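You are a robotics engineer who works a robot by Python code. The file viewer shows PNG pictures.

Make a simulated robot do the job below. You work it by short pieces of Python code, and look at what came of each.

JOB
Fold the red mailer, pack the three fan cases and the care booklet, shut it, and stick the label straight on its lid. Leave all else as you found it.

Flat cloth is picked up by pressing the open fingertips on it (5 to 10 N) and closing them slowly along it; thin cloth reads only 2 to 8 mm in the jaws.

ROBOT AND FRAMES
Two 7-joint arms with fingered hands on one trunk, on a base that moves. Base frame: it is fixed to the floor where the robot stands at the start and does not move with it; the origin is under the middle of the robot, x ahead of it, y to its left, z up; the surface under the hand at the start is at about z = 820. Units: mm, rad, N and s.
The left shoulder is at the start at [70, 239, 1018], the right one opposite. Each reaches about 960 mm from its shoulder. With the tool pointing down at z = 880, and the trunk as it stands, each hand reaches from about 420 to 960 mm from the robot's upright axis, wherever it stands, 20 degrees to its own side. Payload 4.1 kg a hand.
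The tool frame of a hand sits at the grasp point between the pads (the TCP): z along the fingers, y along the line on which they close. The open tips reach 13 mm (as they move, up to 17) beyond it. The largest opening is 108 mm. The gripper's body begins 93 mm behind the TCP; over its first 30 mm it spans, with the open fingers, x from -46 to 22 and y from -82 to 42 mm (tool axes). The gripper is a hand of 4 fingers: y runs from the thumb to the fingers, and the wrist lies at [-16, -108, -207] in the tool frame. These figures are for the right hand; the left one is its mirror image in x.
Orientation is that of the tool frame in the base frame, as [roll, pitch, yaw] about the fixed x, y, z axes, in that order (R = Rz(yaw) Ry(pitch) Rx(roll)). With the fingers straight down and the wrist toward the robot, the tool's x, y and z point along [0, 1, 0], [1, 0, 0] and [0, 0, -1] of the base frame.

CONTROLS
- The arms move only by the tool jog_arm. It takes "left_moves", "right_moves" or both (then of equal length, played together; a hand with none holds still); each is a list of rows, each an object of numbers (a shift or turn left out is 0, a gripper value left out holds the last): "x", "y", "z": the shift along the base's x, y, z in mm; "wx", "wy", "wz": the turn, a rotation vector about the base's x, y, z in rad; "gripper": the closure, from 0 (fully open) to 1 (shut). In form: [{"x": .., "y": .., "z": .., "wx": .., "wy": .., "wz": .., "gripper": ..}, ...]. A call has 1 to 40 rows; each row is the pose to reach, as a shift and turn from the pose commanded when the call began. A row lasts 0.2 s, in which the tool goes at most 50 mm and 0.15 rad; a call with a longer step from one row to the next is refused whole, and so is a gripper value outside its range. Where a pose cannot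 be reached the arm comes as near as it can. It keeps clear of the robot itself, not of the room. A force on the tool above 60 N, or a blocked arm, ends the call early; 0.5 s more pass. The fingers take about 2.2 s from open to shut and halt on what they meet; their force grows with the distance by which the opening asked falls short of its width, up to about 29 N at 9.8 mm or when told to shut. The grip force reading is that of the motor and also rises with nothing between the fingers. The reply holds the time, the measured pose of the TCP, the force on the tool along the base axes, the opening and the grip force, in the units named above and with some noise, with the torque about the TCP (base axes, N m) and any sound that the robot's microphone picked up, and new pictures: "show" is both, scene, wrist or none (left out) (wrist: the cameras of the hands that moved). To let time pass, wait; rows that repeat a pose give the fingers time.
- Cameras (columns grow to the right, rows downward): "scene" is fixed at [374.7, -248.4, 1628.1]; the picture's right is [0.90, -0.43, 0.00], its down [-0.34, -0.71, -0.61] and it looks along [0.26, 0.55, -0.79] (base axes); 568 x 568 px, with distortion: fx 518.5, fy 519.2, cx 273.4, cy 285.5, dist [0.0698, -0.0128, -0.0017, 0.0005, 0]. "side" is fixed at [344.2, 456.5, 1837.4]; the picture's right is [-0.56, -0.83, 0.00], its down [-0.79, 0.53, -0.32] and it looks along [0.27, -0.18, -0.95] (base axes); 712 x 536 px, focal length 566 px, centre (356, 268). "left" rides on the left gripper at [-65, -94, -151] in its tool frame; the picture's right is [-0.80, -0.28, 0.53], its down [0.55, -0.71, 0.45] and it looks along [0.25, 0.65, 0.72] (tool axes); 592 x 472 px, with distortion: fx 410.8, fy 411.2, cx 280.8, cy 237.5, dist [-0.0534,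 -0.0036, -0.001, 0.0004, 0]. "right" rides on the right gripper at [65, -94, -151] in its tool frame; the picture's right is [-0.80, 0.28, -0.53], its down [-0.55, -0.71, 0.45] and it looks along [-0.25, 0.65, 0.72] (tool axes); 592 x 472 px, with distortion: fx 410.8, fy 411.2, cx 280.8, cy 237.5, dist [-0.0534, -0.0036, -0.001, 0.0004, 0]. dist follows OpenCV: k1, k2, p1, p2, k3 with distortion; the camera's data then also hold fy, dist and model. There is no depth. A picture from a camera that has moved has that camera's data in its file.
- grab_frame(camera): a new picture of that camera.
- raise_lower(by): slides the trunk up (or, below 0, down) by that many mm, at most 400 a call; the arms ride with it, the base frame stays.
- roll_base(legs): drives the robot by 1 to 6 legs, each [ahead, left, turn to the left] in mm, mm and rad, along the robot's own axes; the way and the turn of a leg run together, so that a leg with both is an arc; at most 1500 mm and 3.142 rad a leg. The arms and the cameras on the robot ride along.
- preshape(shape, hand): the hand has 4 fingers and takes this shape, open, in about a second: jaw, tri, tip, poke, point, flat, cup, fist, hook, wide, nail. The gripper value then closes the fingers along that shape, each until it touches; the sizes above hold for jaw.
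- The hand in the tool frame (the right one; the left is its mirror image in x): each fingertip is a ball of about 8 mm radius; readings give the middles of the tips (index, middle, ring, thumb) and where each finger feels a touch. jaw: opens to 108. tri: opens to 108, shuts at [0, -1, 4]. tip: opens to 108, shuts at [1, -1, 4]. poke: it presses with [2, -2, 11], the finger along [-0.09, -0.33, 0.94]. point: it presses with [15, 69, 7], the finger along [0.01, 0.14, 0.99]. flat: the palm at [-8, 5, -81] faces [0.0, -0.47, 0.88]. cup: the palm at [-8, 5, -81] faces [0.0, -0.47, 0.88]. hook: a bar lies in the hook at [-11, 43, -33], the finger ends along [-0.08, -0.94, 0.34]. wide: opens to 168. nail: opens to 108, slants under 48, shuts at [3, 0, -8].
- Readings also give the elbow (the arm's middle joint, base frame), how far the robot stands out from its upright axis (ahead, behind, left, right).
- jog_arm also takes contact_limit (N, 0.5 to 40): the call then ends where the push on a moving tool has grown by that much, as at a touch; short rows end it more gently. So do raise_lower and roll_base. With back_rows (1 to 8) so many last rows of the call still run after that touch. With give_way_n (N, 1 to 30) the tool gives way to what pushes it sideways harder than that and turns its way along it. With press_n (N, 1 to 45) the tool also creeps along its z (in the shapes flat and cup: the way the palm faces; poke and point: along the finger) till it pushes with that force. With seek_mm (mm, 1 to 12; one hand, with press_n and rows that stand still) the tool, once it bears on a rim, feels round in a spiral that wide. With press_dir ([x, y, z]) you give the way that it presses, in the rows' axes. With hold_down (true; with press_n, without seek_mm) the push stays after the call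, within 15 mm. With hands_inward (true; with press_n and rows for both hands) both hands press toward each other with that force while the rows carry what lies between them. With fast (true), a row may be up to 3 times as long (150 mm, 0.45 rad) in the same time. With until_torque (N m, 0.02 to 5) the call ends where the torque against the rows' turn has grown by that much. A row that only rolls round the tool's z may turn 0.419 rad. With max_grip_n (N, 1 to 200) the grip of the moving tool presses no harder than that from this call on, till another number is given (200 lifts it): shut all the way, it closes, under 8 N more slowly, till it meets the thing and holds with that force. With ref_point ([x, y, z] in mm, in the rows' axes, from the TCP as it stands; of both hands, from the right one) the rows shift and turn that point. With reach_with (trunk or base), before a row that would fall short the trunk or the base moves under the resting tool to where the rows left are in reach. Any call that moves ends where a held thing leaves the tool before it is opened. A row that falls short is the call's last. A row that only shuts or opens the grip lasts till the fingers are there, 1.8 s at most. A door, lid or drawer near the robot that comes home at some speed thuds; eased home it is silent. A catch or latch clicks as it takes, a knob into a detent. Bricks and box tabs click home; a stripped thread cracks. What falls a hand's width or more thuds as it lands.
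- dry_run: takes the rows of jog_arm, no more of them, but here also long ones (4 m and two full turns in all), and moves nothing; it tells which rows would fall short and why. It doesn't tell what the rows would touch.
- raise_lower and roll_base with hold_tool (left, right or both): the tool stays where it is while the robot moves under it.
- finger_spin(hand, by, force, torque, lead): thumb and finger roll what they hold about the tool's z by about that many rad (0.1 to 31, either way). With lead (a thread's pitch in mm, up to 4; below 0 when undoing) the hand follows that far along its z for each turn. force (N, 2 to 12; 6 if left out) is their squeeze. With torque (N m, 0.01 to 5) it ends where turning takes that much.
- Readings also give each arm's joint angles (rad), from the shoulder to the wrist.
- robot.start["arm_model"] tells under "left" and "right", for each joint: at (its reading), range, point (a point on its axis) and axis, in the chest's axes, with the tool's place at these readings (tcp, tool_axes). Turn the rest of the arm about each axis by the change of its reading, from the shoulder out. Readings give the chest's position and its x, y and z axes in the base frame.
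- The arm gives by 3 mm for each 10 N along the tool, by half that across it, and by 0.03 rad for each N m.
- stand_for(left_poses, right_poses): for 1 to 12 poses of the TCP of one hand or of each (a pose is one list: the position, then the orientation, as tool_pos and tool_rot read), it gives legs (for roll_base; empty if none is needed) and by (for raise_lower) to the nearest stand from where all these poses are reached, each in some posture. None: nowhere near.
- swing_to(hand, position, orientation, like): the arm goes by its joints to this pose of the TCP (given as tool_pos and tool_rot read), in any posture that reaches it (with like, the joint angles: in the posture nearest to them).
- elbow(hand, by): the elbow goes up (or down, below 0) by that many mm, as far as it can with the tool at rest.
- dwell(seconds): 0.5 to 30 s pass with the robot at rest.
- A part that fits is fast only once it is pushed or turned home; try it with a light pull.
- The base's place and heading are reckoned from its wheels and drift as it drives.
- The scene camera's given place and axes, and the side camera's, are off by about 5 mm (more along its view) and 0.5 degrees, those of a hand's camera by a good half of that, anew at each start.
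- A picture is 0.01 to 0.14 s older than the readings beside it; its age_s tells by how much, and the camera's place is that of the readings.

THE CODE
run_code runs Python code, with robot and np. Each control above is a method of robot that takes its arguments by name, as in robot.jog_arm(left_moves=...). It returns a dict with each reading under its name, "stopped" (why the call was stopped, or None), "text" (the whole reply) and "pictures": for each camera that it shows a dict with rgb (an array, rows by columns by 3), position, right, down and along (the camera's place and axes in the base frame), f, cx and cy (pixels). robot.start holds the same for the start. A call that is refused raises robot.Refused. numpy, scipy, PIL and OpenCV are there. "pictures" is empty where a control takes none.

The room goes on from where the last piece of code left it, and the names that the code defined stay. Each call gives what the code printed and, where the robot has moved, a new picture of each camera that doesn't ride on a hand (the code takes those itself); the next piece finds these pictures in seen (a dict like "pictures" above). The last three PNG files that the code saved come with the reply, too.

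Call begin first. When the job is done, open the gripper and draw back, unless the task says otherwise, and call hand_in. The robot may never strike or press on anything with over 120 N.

Request:
begin()

```text
The code runs in /workdir/runs/start0.
clock: 0.0
left_tool_pos: [463.3, 491.0, 944.2]
left_tool_rot: [-3.141, 0.0, 1.57]
left_wrist_force: [-0.5, -0.5, -0.3]
left_torque: [-0.01, -0.04, 0.02]
left_finger_gap: 107.6
left_finger_force: 0.0
left_shape: jaw
left_fingertips: [[-9.2, 61.1, 3.7], [9.4, 62.0, 3.4], [27.4, 62.0, -0.2], [7.6, -61.0, 2.3]]
left_joint angles: [-0.014, 1.363, 0.557, 2.314, 1.374, -1.597, 0.618]
left_elbow: [92.7, 615.4, 956.5]
right_tool_pos: [595.1, 76.8, 1009.9]
right_tool_rot: [-3.14, 0.0, 1.57]
right_wrist_force: [0.3, -0.4, 0.2]
right_torque: [-0.03, 0.01, -0.03]
right_finger_gap: 107.8
right_finger_force: 0.0
right_shape: jaw
right_fingertips: [[9.0, 60.8, 4.1], [-9.8, 62.4, 4.2], [-28.4, 61.7, -0.2], [-7.2, -60.7, 2.8]]
right_joint angles: [1.812, 0.56, -1.08, 1.524, -1.915, 1.679, -1.847]
right_elbow: [454.6, -269.7, 1166.0]
trunk travel left (down, up): [-525.0, 415.0]
robot x, y, heading: [-0.7, 0.4, 0.001]
stands out: [677.0, 289.0, 697.0, 335.0]
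chest position: [2.5, 1.4, 1018.3]
chest axes: [[1.0, 0.0, -0.0034], [0.0, 1.0, -0.0021], [0.0034, 0.0021, 1.0]]
at 0 s; pictures: scene, side
```

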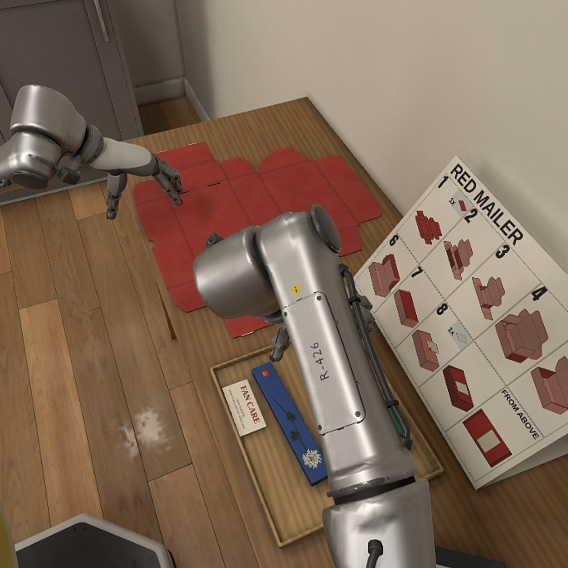

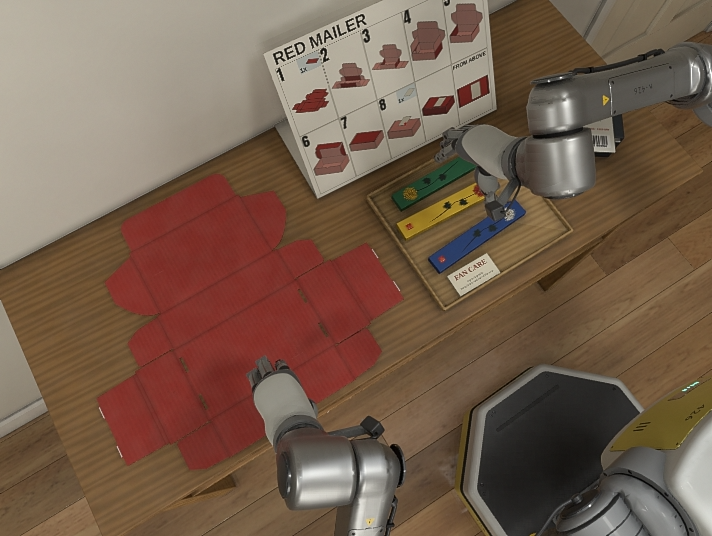

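```python
import numpy as np, cv2
from PIL import Image
s=robot.start
print(s.keys())
for k,v in s['pictures'].items():
    print(k,{a:(b if a!='rgb' else b.shape) for a,b in v.items()})
print(s['arm_model'])
def save(name,img,scale=1):
    im=Image.fromarray(img)
    if scale!=1: im=im.resize((int(im.width*scale),int(im.height*scale)),Image.LANCZOS)
    im.save(name)
save('side.png',s['pictures']['side']['rgb'],2)
save('scene.png',s['pictures']['scene']['rgb'],2)
```

```text
dict_keys(['stopped', 'text', 'clock', 'left_tool_pos', 'left_tool_rot', 'left_wrist_force', 'left_torque', 'left_finger_gap', 'left_finger_force', 'left_shape', 'left_fingertips', 'left_joint angles', 'left_elbow', 'right_tool_pos', 'right_tool_rot', 'right_wrist_force', 'right_torque', 'right_finger_gap', 'right_finger_force', 'right_shape', 'right_fingertips', 'right_joint angles', 'right_elbow', 'trunk travel left (down, up)', 'robot x, y, heading', 'stands out', 'chest position', 'chest axes', 'pictures', 'arm_model'])
scene {'position': array([ 374.7, -248.4, 1628.1]), 'right': array([ 0.9027, -0.4302,  0.    ]), 'down': array([-0.3402, -0.7138, -0.6122]), 'along': array([ 0.2633,  0.5526, -0.7907]), 'f': 518.5, 'cx': 273.4, 'cy': 285.5, 'fy': 519.2, 'dist': array([ 0.0698, -0.0128, -0.0017,  0.0005,  0.    ]), 'model': 'radial', 'age_s': 0.101, 'rgb': (568, 568, 3)}
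right {'position': array([ 501.8,  141.5, 1160.8]), 'right': array([ 0.2841, -0.7967,  0.5334]), 'down': array([-0.7061, -0.5502, -0.4456]), 'along': array([ 0.6486, -0.25  , -0.719 ]), 'f': 410.8, 'cx': 280.8, 'cy': 237.5, 'fy': 411.2, 'dist': array([-0.0534, -0.0036, -0.001 ,  0.0004,  0.    ]), 'model': 'radial', 'age_s': 0.033, 'rgb': (472, 592, 3)}
left {'position': array([ 369.7,  424.9, 1095. ]), 'right': array([-0.2844, -0.7989, -0.53  ]), 'down': array([-0.7062,  0.5485, -0.4477]), 'along': array([ 0.6484,  0.2469, -0.7202]), 'f': 410.8, 'cx': 280.8, 'cy': 237.5, 'fy': 411.2, 'dist': array([-0.0534, -0.0036, -0.001 ,  0.0004,  0.    ]), 'model': 'radial', 'age_s': 0.026, 'rgb': (472, 592, 3)}
side {'position': array([ 344.2,  456.5, 1837.4]), 'right': array([-0.5567, -0.8307,  0.    ]), 'down': array([-0.7867,  0.5272, -0.3213]), 'along': array([ 0.2669, -0.1789, -0.947 ]), 'f': 566.5, 'cx': 356.0, 'cy': 268.0, 'age_s': 0.084, 'rgb': (536, 712, 3)}
{'left': {'at': [-0.01309, 1.3631, 0.55676, 2.31483, 1.37445, -1.59767, 0.61837], 'range': [[-1.15192, 2.96706], [-0.40143, 2.56563], [-2.56563, 2.56563], [0.03491, 2.51327], [-2.86234, 2.86234], [-2.00713, 2.00713], [-3.00197, 3.00197]], 'point': [[66.5, 163.5, 0.9], [66.3, 237.1, 1.0], [65.6, 349.5, -22.4], [91.0, 615.4, -61.1], [175.8, 579.1, -0.7], [347.6, 501.7, 137.6], [381.0, 501.8, 93.9]], 'axis': [[0.001, -0.9547, -0.2976], [1.0, 0.0039, -0.0091], [0.0057, -0.9789, 0.2042], [0.5216, -0.1713, -0.8358], [-0.6316, 0.5811, -0.5132], [-0.4608, -0.8137, -0.3543], [-0.6063, -0.0028, 0.7952]], 'slides': [False, False, False, False, False, False, False], 'tcp': [457.0, 486.2, -68.8], 'tool_axes': [[-0.0002, 1.0, 0.0034], [1.0, 0.0001, 0.0057], [0.0057, 0.0034, -1.0]]}, 'right': {'at': [1.81235, 0.56025, -1.08001, 1.5242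, -1.91463, 1.67883, -1.84691], 'range': [[-1.15192, 2.96706], [-0.40143, 2.56563], [-2.56563, 2.56563], [0.03491, 2.51327], [-2.86234, 2.86234], [-2.00713, 2.00713], [-3.00197, 3.00197]], 'point': [[66.5, -167.8, 0.2], [87.6, -233.5, 25.8], [195.2, -254.0, 60.3], [449.8, -271.3, 148.1], [495.1, -177.3, 184.0], [478.9, 55.1, 202.8], [512.3, 55.2, 159.1]], 'axis': [[-0.001, -0.956, 0.2935], [0.2423, -0.285, -0.9274], [0.9373, -0.1781, 0.2996], [-0.3318, -0.1925, 0.9235], [0.1502, 0.9557, 0.2532], [-0.765, 0.2746, -0.5825], [0.6064, 0.0026, -0.7952]], 'slides': [False, False, False, False, False, False, False], 'tcp': [588.3, 72.0, -3.4], 'tool_axes': [[0.0001, 1.0, 0.0033], [1.0, -0.0001, 0.0058], [0.0058, 0.0033, -1.0]]}}
at 0 s; pictures: side.png, scene.png
```

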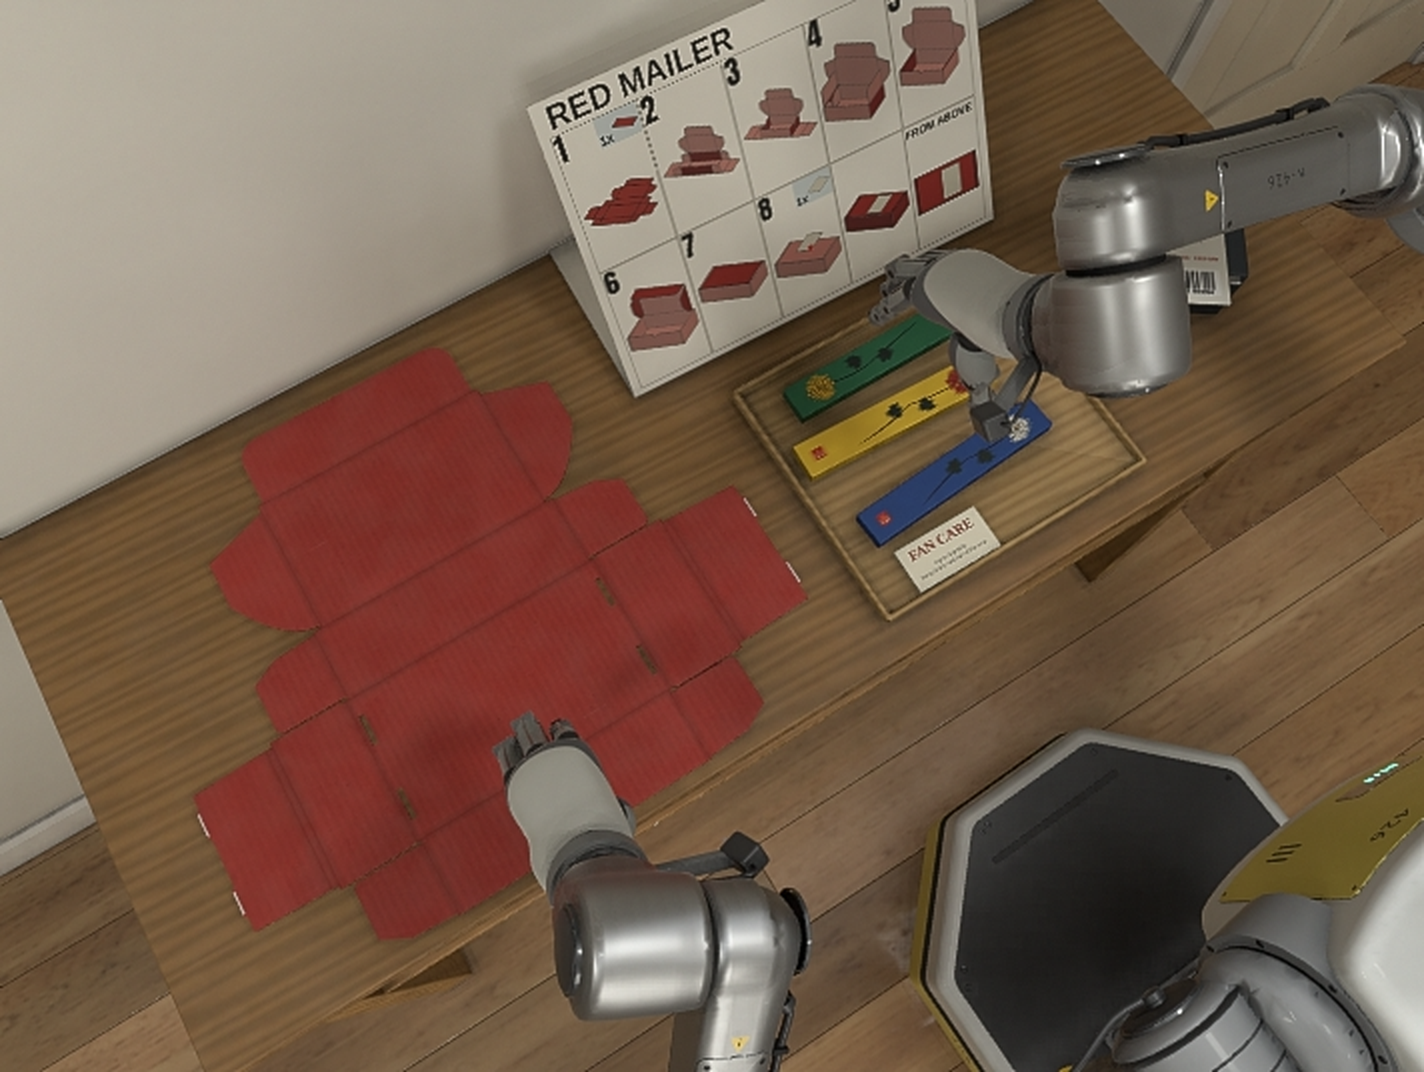

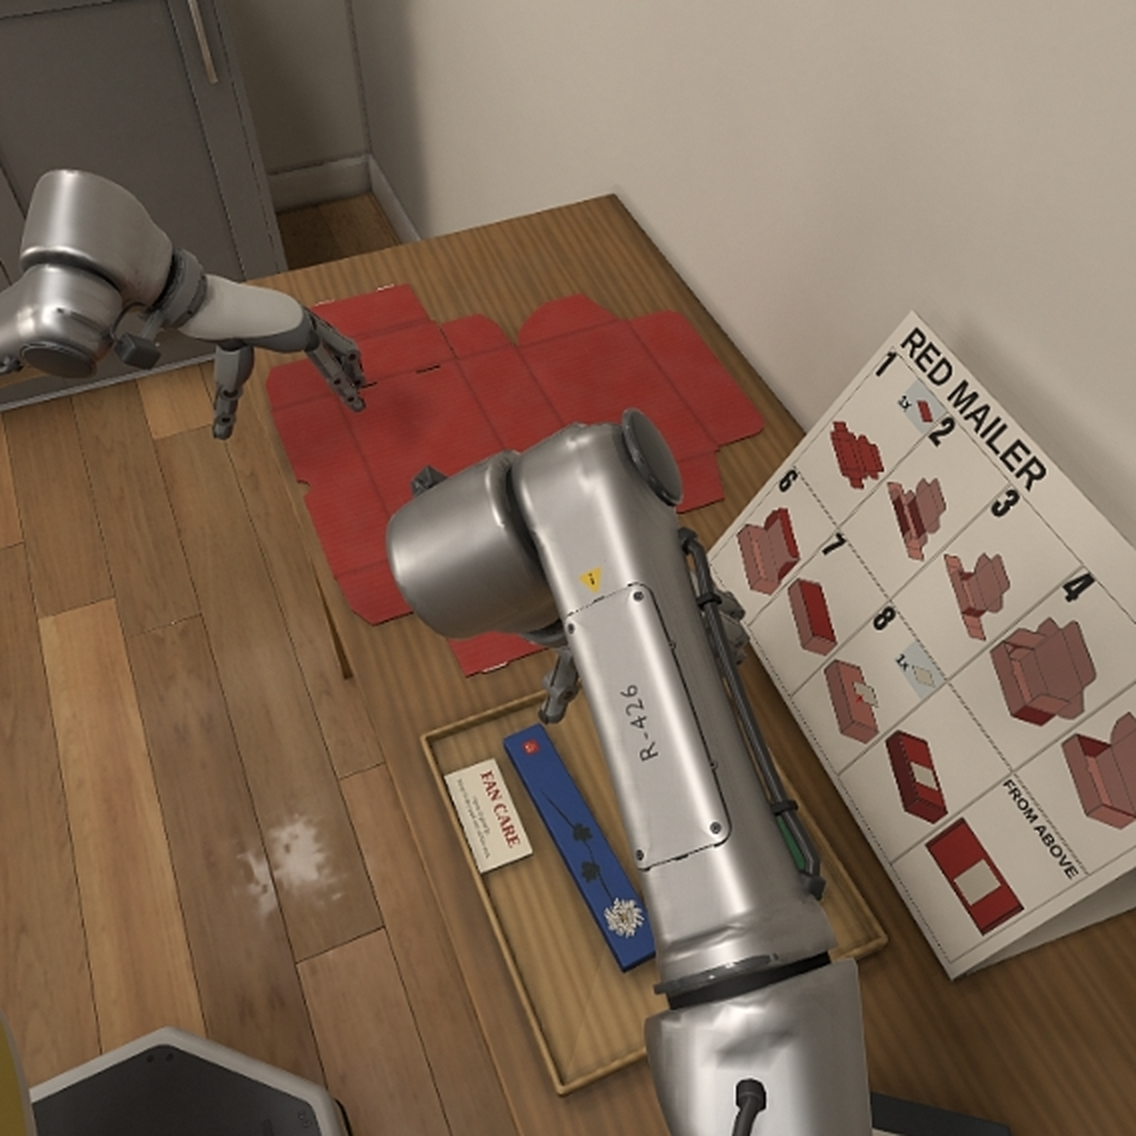

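```python
from scipy.spatial.transform import Rotation as Rot
def K_of(p): return np.array([[p['f'],0,p['cx']],[0,p.get('fy',p['f']),p['cy']],[0,0,1.]])
def D_of(p): return np.array(p.get('dist',np.zeros(5)),float)
def R_of(p): return np.array([p['right'],p['down'],p['along']],float)
def proj(p,P):
    P=np.atleast_2d(np.array(P,float))
    c=(P-np.array(p['position']))@R_of(p).T
    uv,_=cv2.projectPoints(c.reshape(-1,1,3),np.zeros(3),np.zeros(3),K_of(p),D_of(p))
    return uv.reshape(-1,2)
def ray(p,u,v):
    n=cv2.undistortPoints(np.array([[[u,v]]],float),K_of(p),D_of(p)).ravel()
    d=R_of(p).T@np.array([n[0],n[1],1.]); return d/np.linalg.norm(d)
def onz(p,u,v,z=820):
    d=ray(p,u,v); o=np.array(p['position']); return o+d*(z-o[2])/d[2]
def tri(obs):
    A=np.zeros((3,3));b=np.zeros(3)
    for p,u,v in obs:
        d=ray(p,u,v);M=np.eye(3)-np.outer(d,d);A+=M;b+=M@np.array(p['position'])
    X=np.linalg.solve(A,b)
    return X,[np.linalg.norm(np.cross(X-np.array(p['position']),ray(p,u,v))) for p,u,v in obs]
def ortho(p,x0,x1,y0,y1,z=820,s=1.5,grid=50):
    # image: up = +x, left = +y
    H=int((x1-x0)*s);W=int((y1-y0)*s)
    xs=x1-np.arange(H)/s; ys=y1-np.arange(W)/s
    X,Y=np.meshgrid(xs,ys,indexing='ij')
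    P=np.stack([X,Y,np.full_like(X,z)],-1).reshape(-1,3)
    c=(P-np.array(p['position']))@R_of(p).T
    xn=c[:,0]/c[:,2];yn=c[:,1]/c[:,2];k=D_of(p);r2=xn*xn+yn*yn
    rad=1+k[0]*r2+k[1]*r2*r2+k[4]*r2**3
    xd=xn*rad+2*k[2]*xn*yn+k[3]*(r2+2*xn*xn); yd=yn*rad+k[2]*(r2+2*yn*yn)+2*k[3]*xn*yn
    u=p['f']*xd+p['cx'];v=p.get('fy',p['f'])*yd+p['cy']
    bad=(c[:,2]<=0)|(r2>1.5);u[bad]=-10
    im=cv2.remap(p['rgb'],u.reshape(H,W).astype(np.float32),v.reshape(H,W).astype(np.float32),cv2.INTER_CUBIC)
    im=np.ascontiguousarray(im)
    if grid:
        ov=im.copy()
        for x in range(int(np.ceil(x0/grid)*grid),int(x1),grid):
            r=int(round((x1-x)*s));cv2.line(ov,(0,r),(W,r),(255,255,255),1)
        for y in range(int(np.ceil(y0/grid)*grid),int(y1),grid):
            cc=int(round((y1-y)*s));cv2.line(ov,(cc,0),(cc,H),(255,255,255),1)
        im=cv2.addWeighted(ov,0.25,im,0.75,0)
        for x in range(int(np.ceil(x0/grid)*grid),int(x1),grid):
            r=int(round((x1-x)*s));cv2.putText(im,str(x),(2,r-2),0,0.45,(255,255,0),1)
        for y in range(int(np.ceil(y0/grid)*grid),int(y1),grid):
            cc=int(round((y1-y)*s));cv2.putText(im,str(y),(cc+2,12),0,0.45,(255,255,0),1)
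    return im
P0=robot.start['pictures']
save('o.png',ortho(P0['side'],330,1000,-450,950,s=1.2))
save('l.png',P0['left']['rgb'],2);save('r.png',P0['right']['rgb'],2)
```

```text
at 0 s; pictures: o.png, l.png, r.png
```

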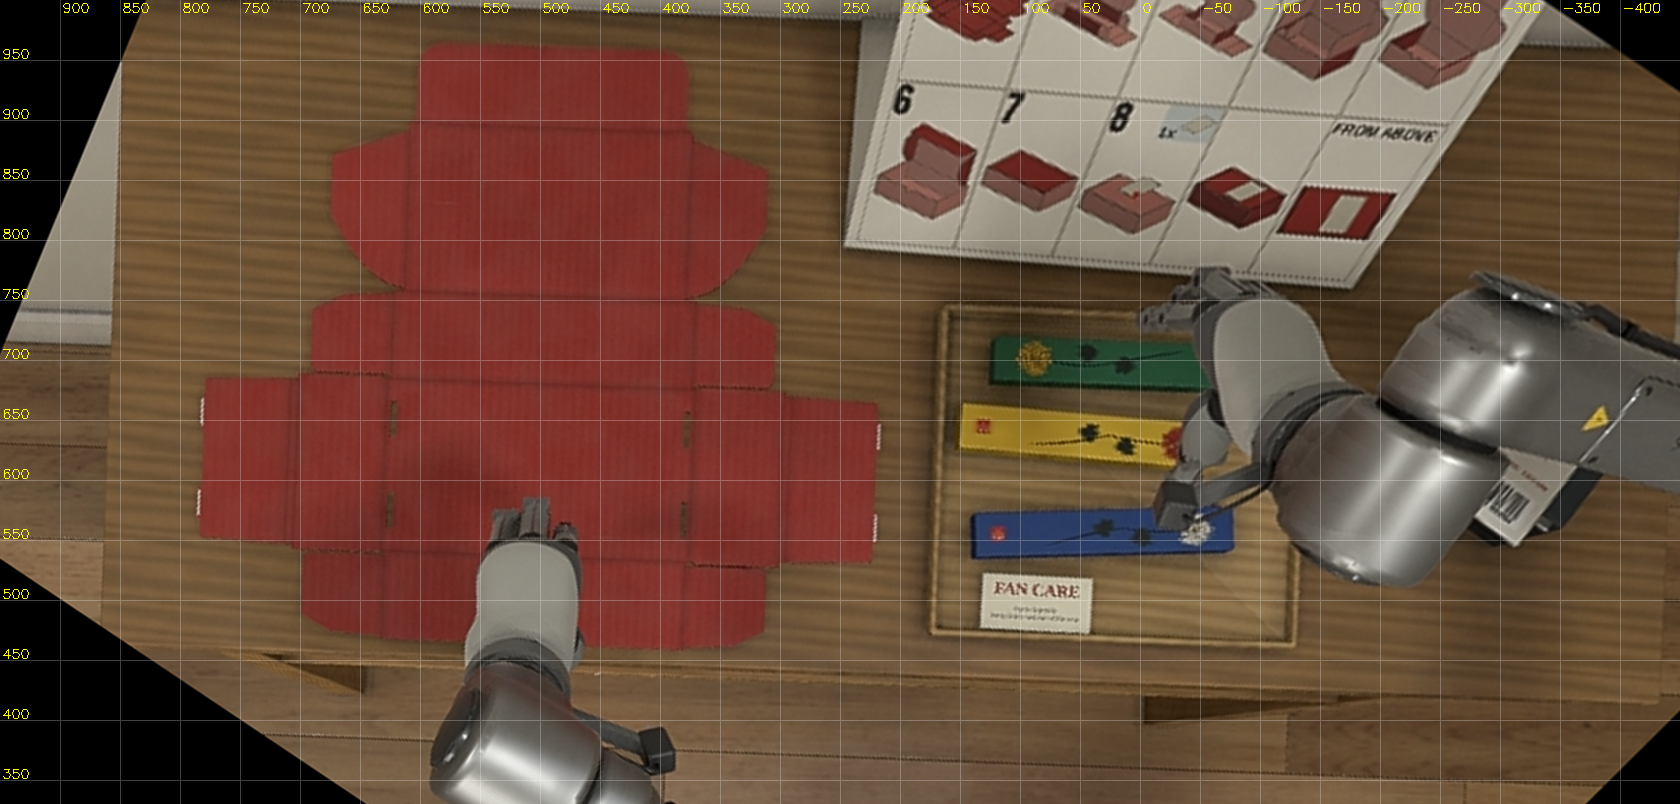

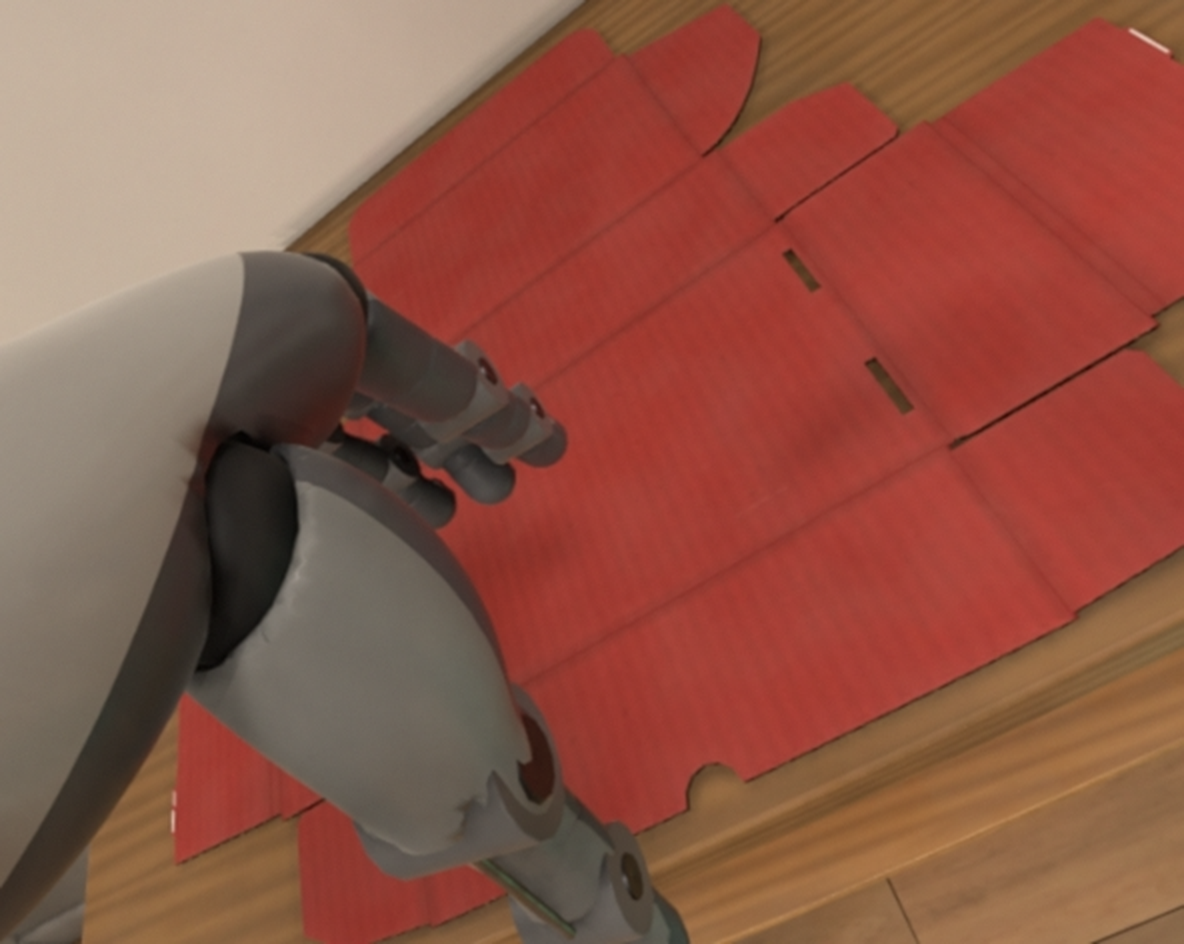

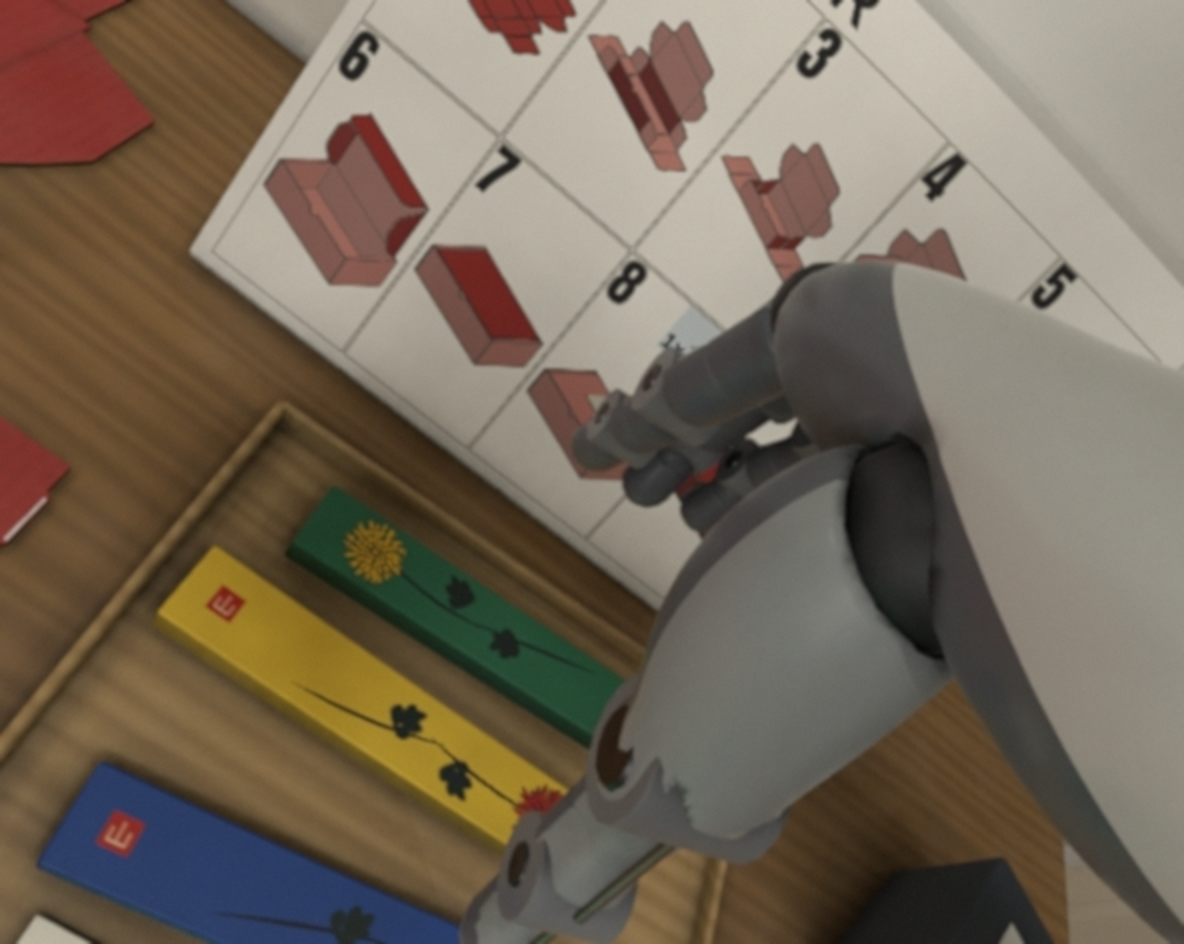

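```python
last=dict(robot.start)
def upd(r):
    global last
    last.update({k:v for k,v in r.items() if k!='pictures'}); return r
def pos(h): return np.array(last[h+'_tool_pos'],float)
def rot(h): return Rot.from_euler('xyz',last[h+'_tool_rot'])
def rpy(R): return list(R.as_euler('xyz'))
RD=Rot.from_matrix(np.array([[0,1,0],[1,0,0],[0,0,-1.]]).T)
def Rz(d): return Rot.from_euler('z',d,degrees=True)
def Ry(d): return Rot.from_euler('y',d,degrees=True)
def Rx(d): return Rot.from_euler('x',d,degrees=True)
def st(r=None,hs=('left','right')):
    r=r or last
    print('t',r.get('clock'),'stopped:',r.get('stopped'), 'sound:',[ (k,r[k]) for k in r if 'sound' in k or 'heard' in k])
    for h in hs:
        print(' ',h,np.round(r[h+'_tool_pos'],1),np.round(np.degrees(r[h+'_tool_rot']),1),'F',r[h+'_wrist_force'],'gap',r[h+'_finger_gap'],'gf',r[h+'_finger_force'])
def mkrows(h,wps,step=40,astep=0.12,n=None):
    # wps: list of (pos,Rot or None,grip or None)
    p0=pos(h);R0=rot(h);p=p0;R=R0;rows=[]
    for w in wps:
        q=p if w[0] is None else np.array(w[0],float); Q=R if (len(w)<2 or w[1] is None) else w[1]; g=w[2] if len(w)>2 else None
        dv=(Q*R.inv()).as_rotvec()
        k=n or max(1,int(np.ceil(np.linalg.norm(q-p)/step)),int(np.ceil(np.linalg.norm(dv)/astep)))
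        for i in range(1,k+1):
            pi=p+(q-p)*i/k; Ri=Rot.from_rotvec(dv*i/k)*R
            d=pi-p0; wv=(Ri*R0.inv()).as_rotvec()
            row=dict(x=float(d[0]),y=float(d[1]),z=float(d[2]),wx=float(wv[0]),wy=float(wv[1]),wz=float(wv[2]))
            if g is not None: row['gripper']=float(g)
            rows.append(row)
        p=q;R=Q
    return rows
def go(h,*wps,step=40,astep=0.12,quiet=False,**kw):
    rows=mkrows(h,wps,step,astep)
    assert len(rows)<=40,len(rows)
    r=upd(robot.jog_arm(**{h+'_moves':rows},**kw))
    if not quiet: st(r,(h,))
    return r
def dry(h,*wps):
    rows=mkrows(h,wps,100,0.3)
    r=robot.dry_run(**{h+'_moves':rows}); print(r['text']); return r
def grab(c):
    return robot.grab_frame(camera=c)['pictures'][c]
r=go('right',([520,-120,1130],None))
print(r['text'])
pr=grab('right');save('r.png',pr['rgb'],2)
```

```text
t 2.5 stopped: None sound: []
  right [ 519.6 -121.9 1130.3] [-179.9    0.    90. ] F [0.0, -0.4, -0.3] gap 107.8 gf 0.1
clock: 2.5
left_tool_pos: [463.4, 490.8, 944.1]
left_tool_rot: [-3.141, 0.001, 1.57]
left_wrist_force: [-0.7, -0.3, 0.0]
left_torque: [-0.01, -0.03, 0.0]
left_finger_gap: 107.6
left_finger_force: 0.0
left_shape: jaw
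left_fingertips: [[-9.2, 61.1, 3.7], [9.4, 62.0, 3.4], [27.4, 62.0, -0.2], [7.6, -61.0, 2.3]]
left_joint angles: [-0.012, 1.363, 0.555, 2.311, 1.377, -1.597, 0.616]
left_elbow: [96.6, 617.0, 953.5]
right_tool_pos: [519.6, -121.9, 1130.3]
right_tool_rot: [-3.14, 0.0, 1.57]
right_wrist_force: [0.0, -0.4, -0.3]
right_torque: [0.0, 0.03, 0.05]
right_finger_gap: 107.8
right_finger_force: 0.1
right_shape: jaw
right_fingertips: [[9.0, 60.8, 4.1], [-9.8, 62.4, 4.2], [-28.4, 61.7, -0.2], [-7.2, -60.7, 2.8]]
right_joint angles: [1.866, 1.091, -0.934, 1.796, -1.606, 1.787, -2.026]
right_elbow: [362.0, -444.8, 1216.9]
right joints allow a turn about the tool's z of: [2.269, -0.873]
trunk travel left (down, up): [-525.0, 415.0]
robot x, y, heading: [-0.7, 0.4, 0.001]
stands out: [601.0, 289.0, 696.0, 519.0]
chest position: [3.1, 1.5, 1017.1]
chest axes: [[1.0, -0.0001, -0.0029], [0.0001, 1.0, -0.0012], [0.0029, 0.0012, 1.0]]
at 3 s; pictures: scene, side, r.png
```

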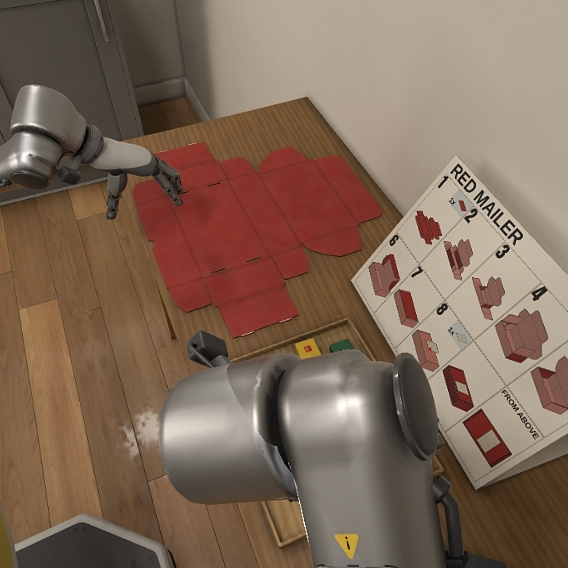

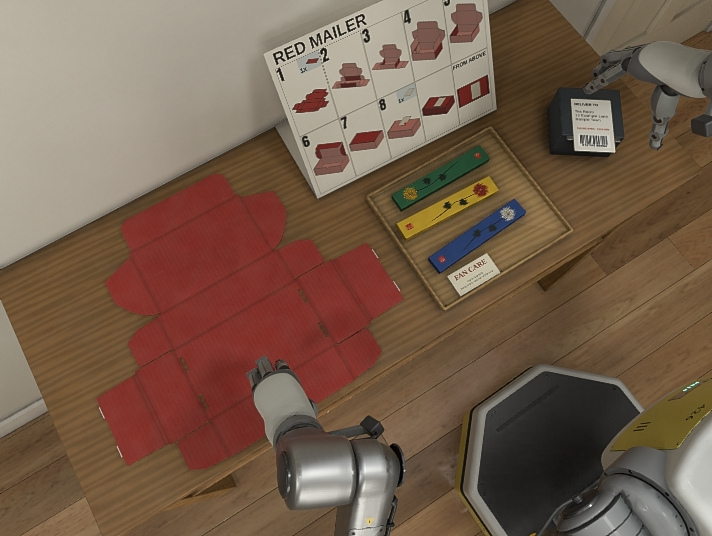

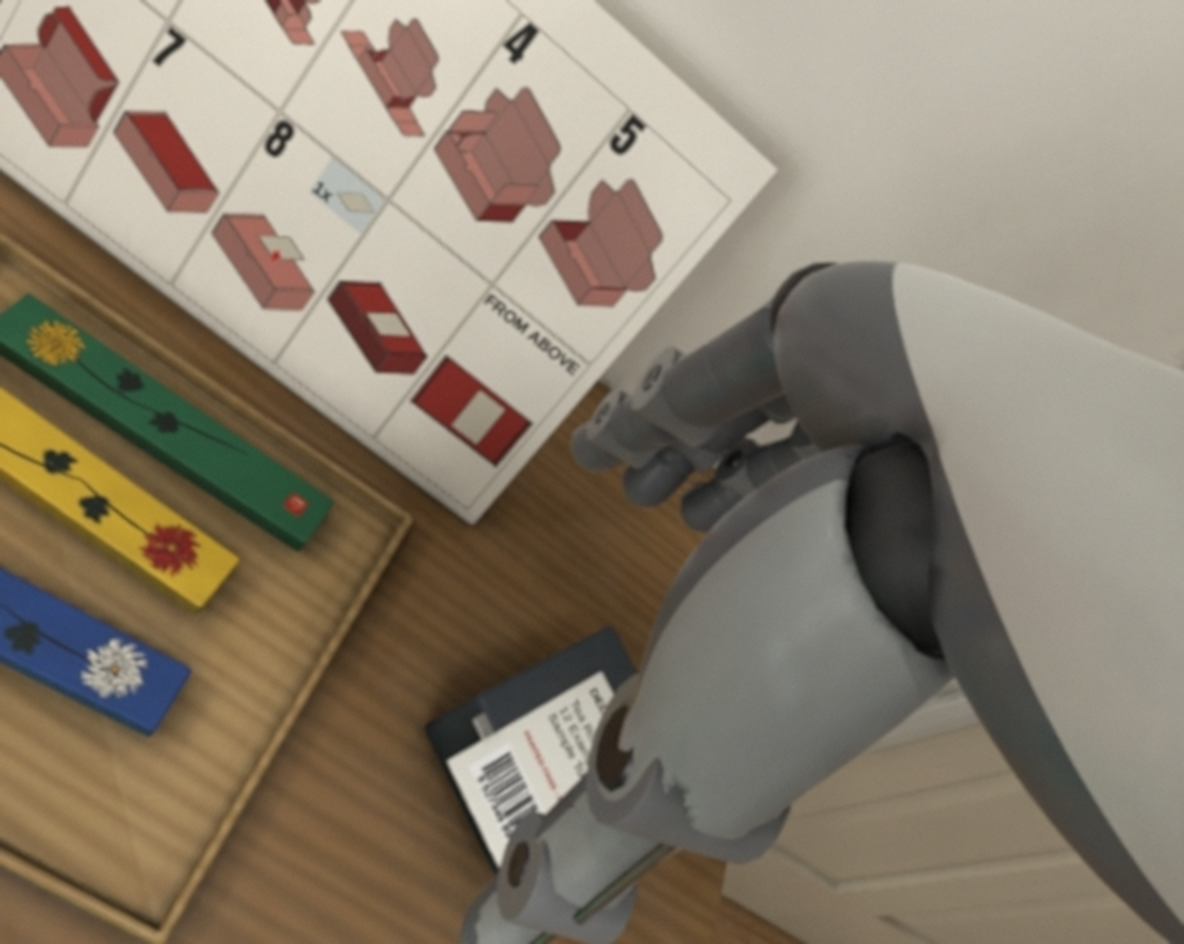

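```python
r=go('right',([660,20,1140],Ry(-15)*RD))
pr1=grab('right');save('r1.png',pr1['rgb'],2)
r=go('right',([660,-140,1140],Ry(-15)*RD))
pr2=grab('right');save('r2.png',pr2['rgb'],2)
```

```text
t 4.1 stopped: None sound: []
  right [ 658.1   18.8 1140.7] [1.654e+02 1.000e-01 9.000e+01] F [-0.5, 0.3, 0.4] gap 107.8 gf 0.0
t 5.4 stopped: None sound: []
  right [ 660.5 -140.1 1139.6] [ 1.646e+02 -1.000e-01  9.010e+01] F [0.8, 0.1, -0.4] gap 107.8 gf 0.0
at 5 s; pictures: scene, side, r1.png, r2.png
```

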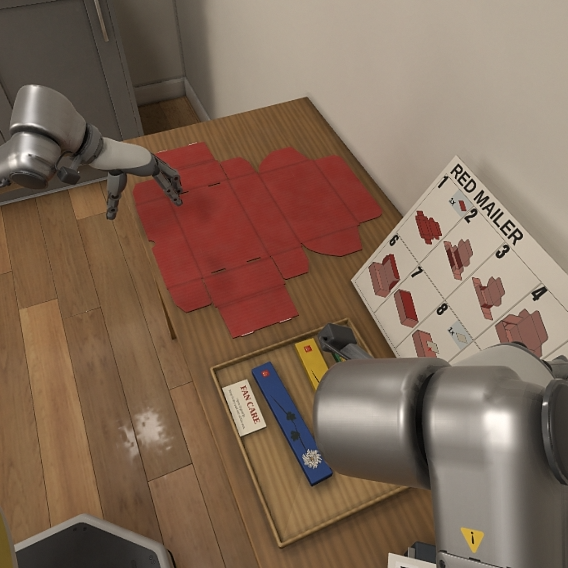

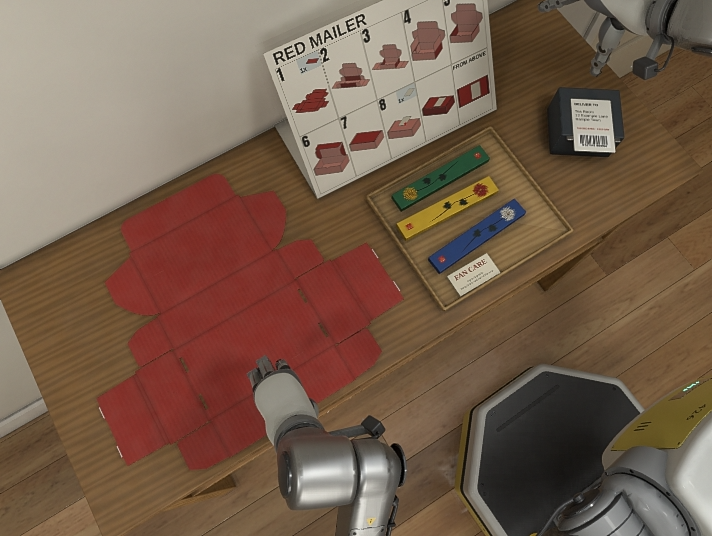

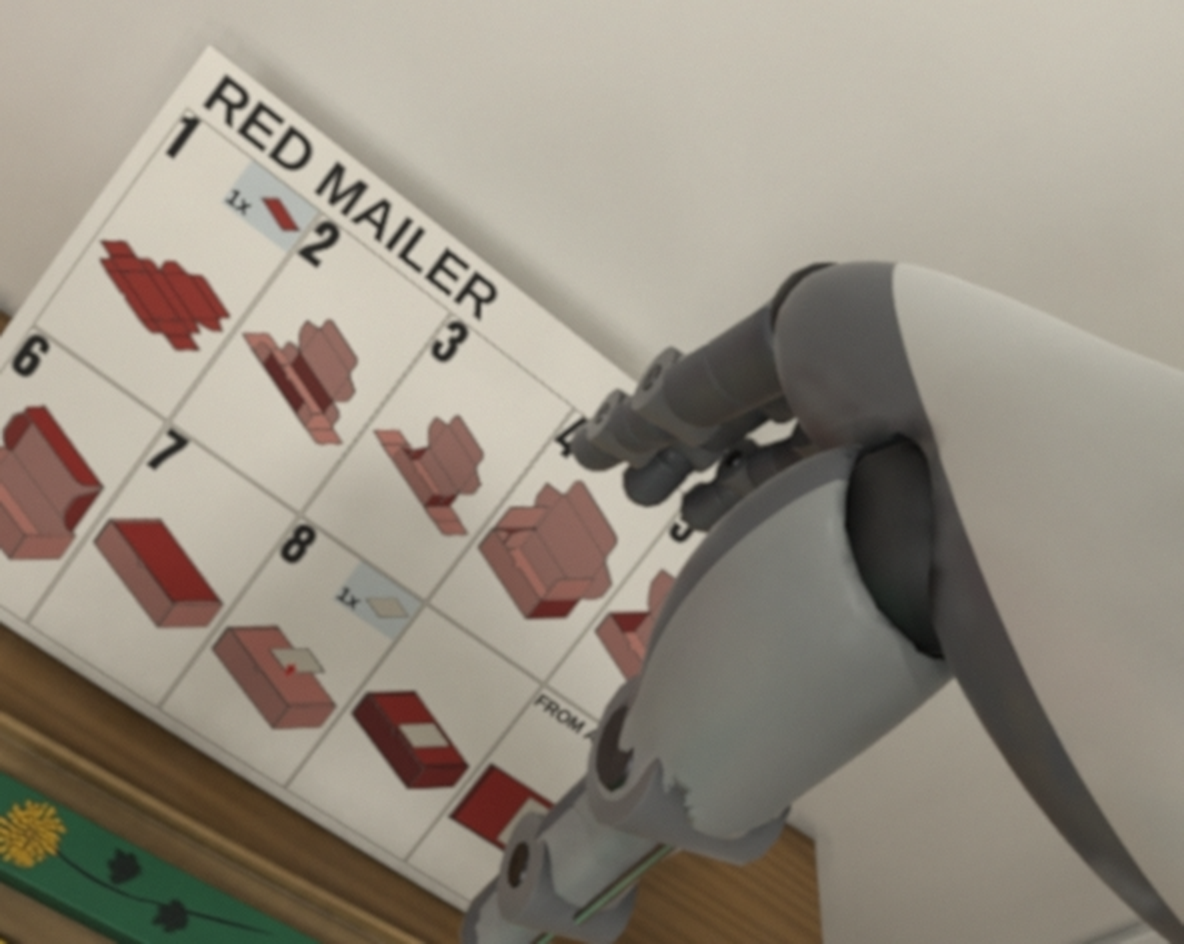

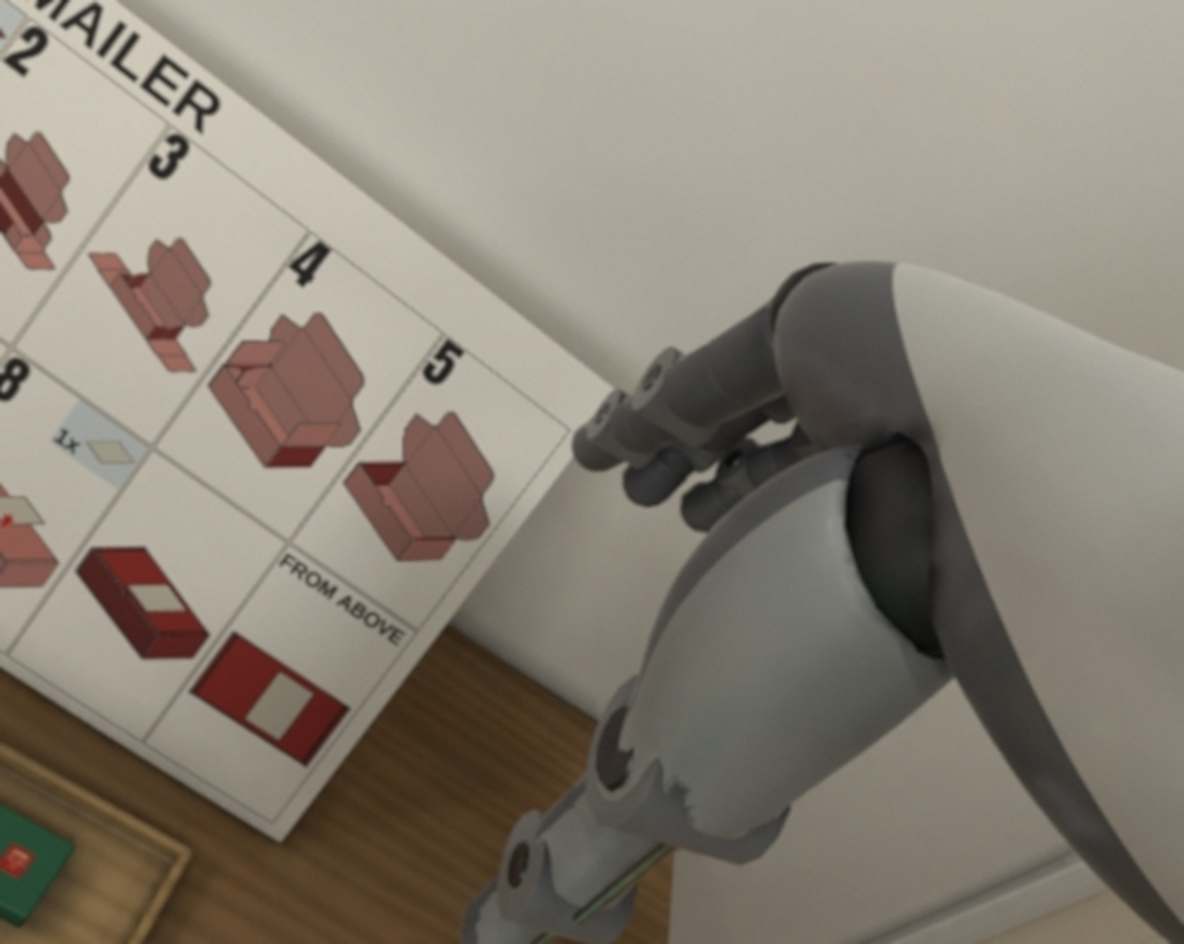

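```python
sd=seen['side'];sc=P0['scene']
TL,e=tri([(pr1,210/2,45/2),(sd,528/2,105/2),(sc,912/2,311/2)]);print(TL,e)
BR,e=tri([(pr2,281/2,841/2),(sd,995/2,217/2),(sc,953/2,980/2),(pr,472/2,522/2)]);print(BR,e)
BL,e=tri([(P0['right'],190/2,252/2),(sd,636/2,397/2),(sc,703/2,560/2)]);print(BL,e)
def planeview(p,O,ex,ey,w,h,s):
    a=np.arange(int(w*s))/s;b=np.arange(int(h*s))/s
    A,B=np.meshgrid(a,b)
    P=np.array(O)+A[...,None]*ex+B[...,None]*ey
    P=P.reshape(-1,3)
    c=(P-np.array(p['position']))@R_of(p).T
    xn=c[:,0]/c[:,2];yn=c[:,1]/c[:,2];k=D_of(p);r2=xn*xn+yn*yn
    rad=1+k[0]*r2+k[1]*r2*r2
    xd=xn*rad+2*k[2]*xn*yn+k[3]*(r2+2*xn*xn); yd=yn*rad+k[2]*(r2+2*yn*yn)+2*k[3]*xn*yn
    u=p['f']*xd+p['cx'];v=p.get('fy',p['f'])*yd+p['cy'];u[(r2>1.5)|(c[:,2]<0)]=-10
    return cv2.remap(p['rgb'],u.reshape(A.shape).astype(np.float32),v.reshape(A.shape).astype(np.float32),cv2.INTER_CUBIC)
ex=(BR-BL);w=np.linalg.norm(ex);ex/=w;ey=BL-TL;hh=np.linalg.norm(ey);ey/=hh
print(w,hh,ex@ey)
save('c1.png',planeview(pr1,TL,ex,ey,w,hh,4));save('c2.png',planeview(pr2,TL,ex,ey,w,hh,4))
```

```text
[ 933.78087981  236.92058913 1089.90530448] [np.float64(2.833706090481053), np.float64(4.4540249816521795), np.float64(3.610599464480858)]
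[ 745.78544467 -164.64355159  839.29265313] [np.float64(1.3844926766573813), np.float64(5.150362269670287), np.float64(3.7371540106680454), np.float64(2.5611397166247)]
[782.92216074 249.23971919 834.19985682] [np.float64(4.730702137652501), np.float64(3.8947913102050453), np.float64(3.593980653448851)]
415.5772299876367 297.1454021980655 -0.00646660029695886
at 5 s; pictures: c1.png, c2.png
```

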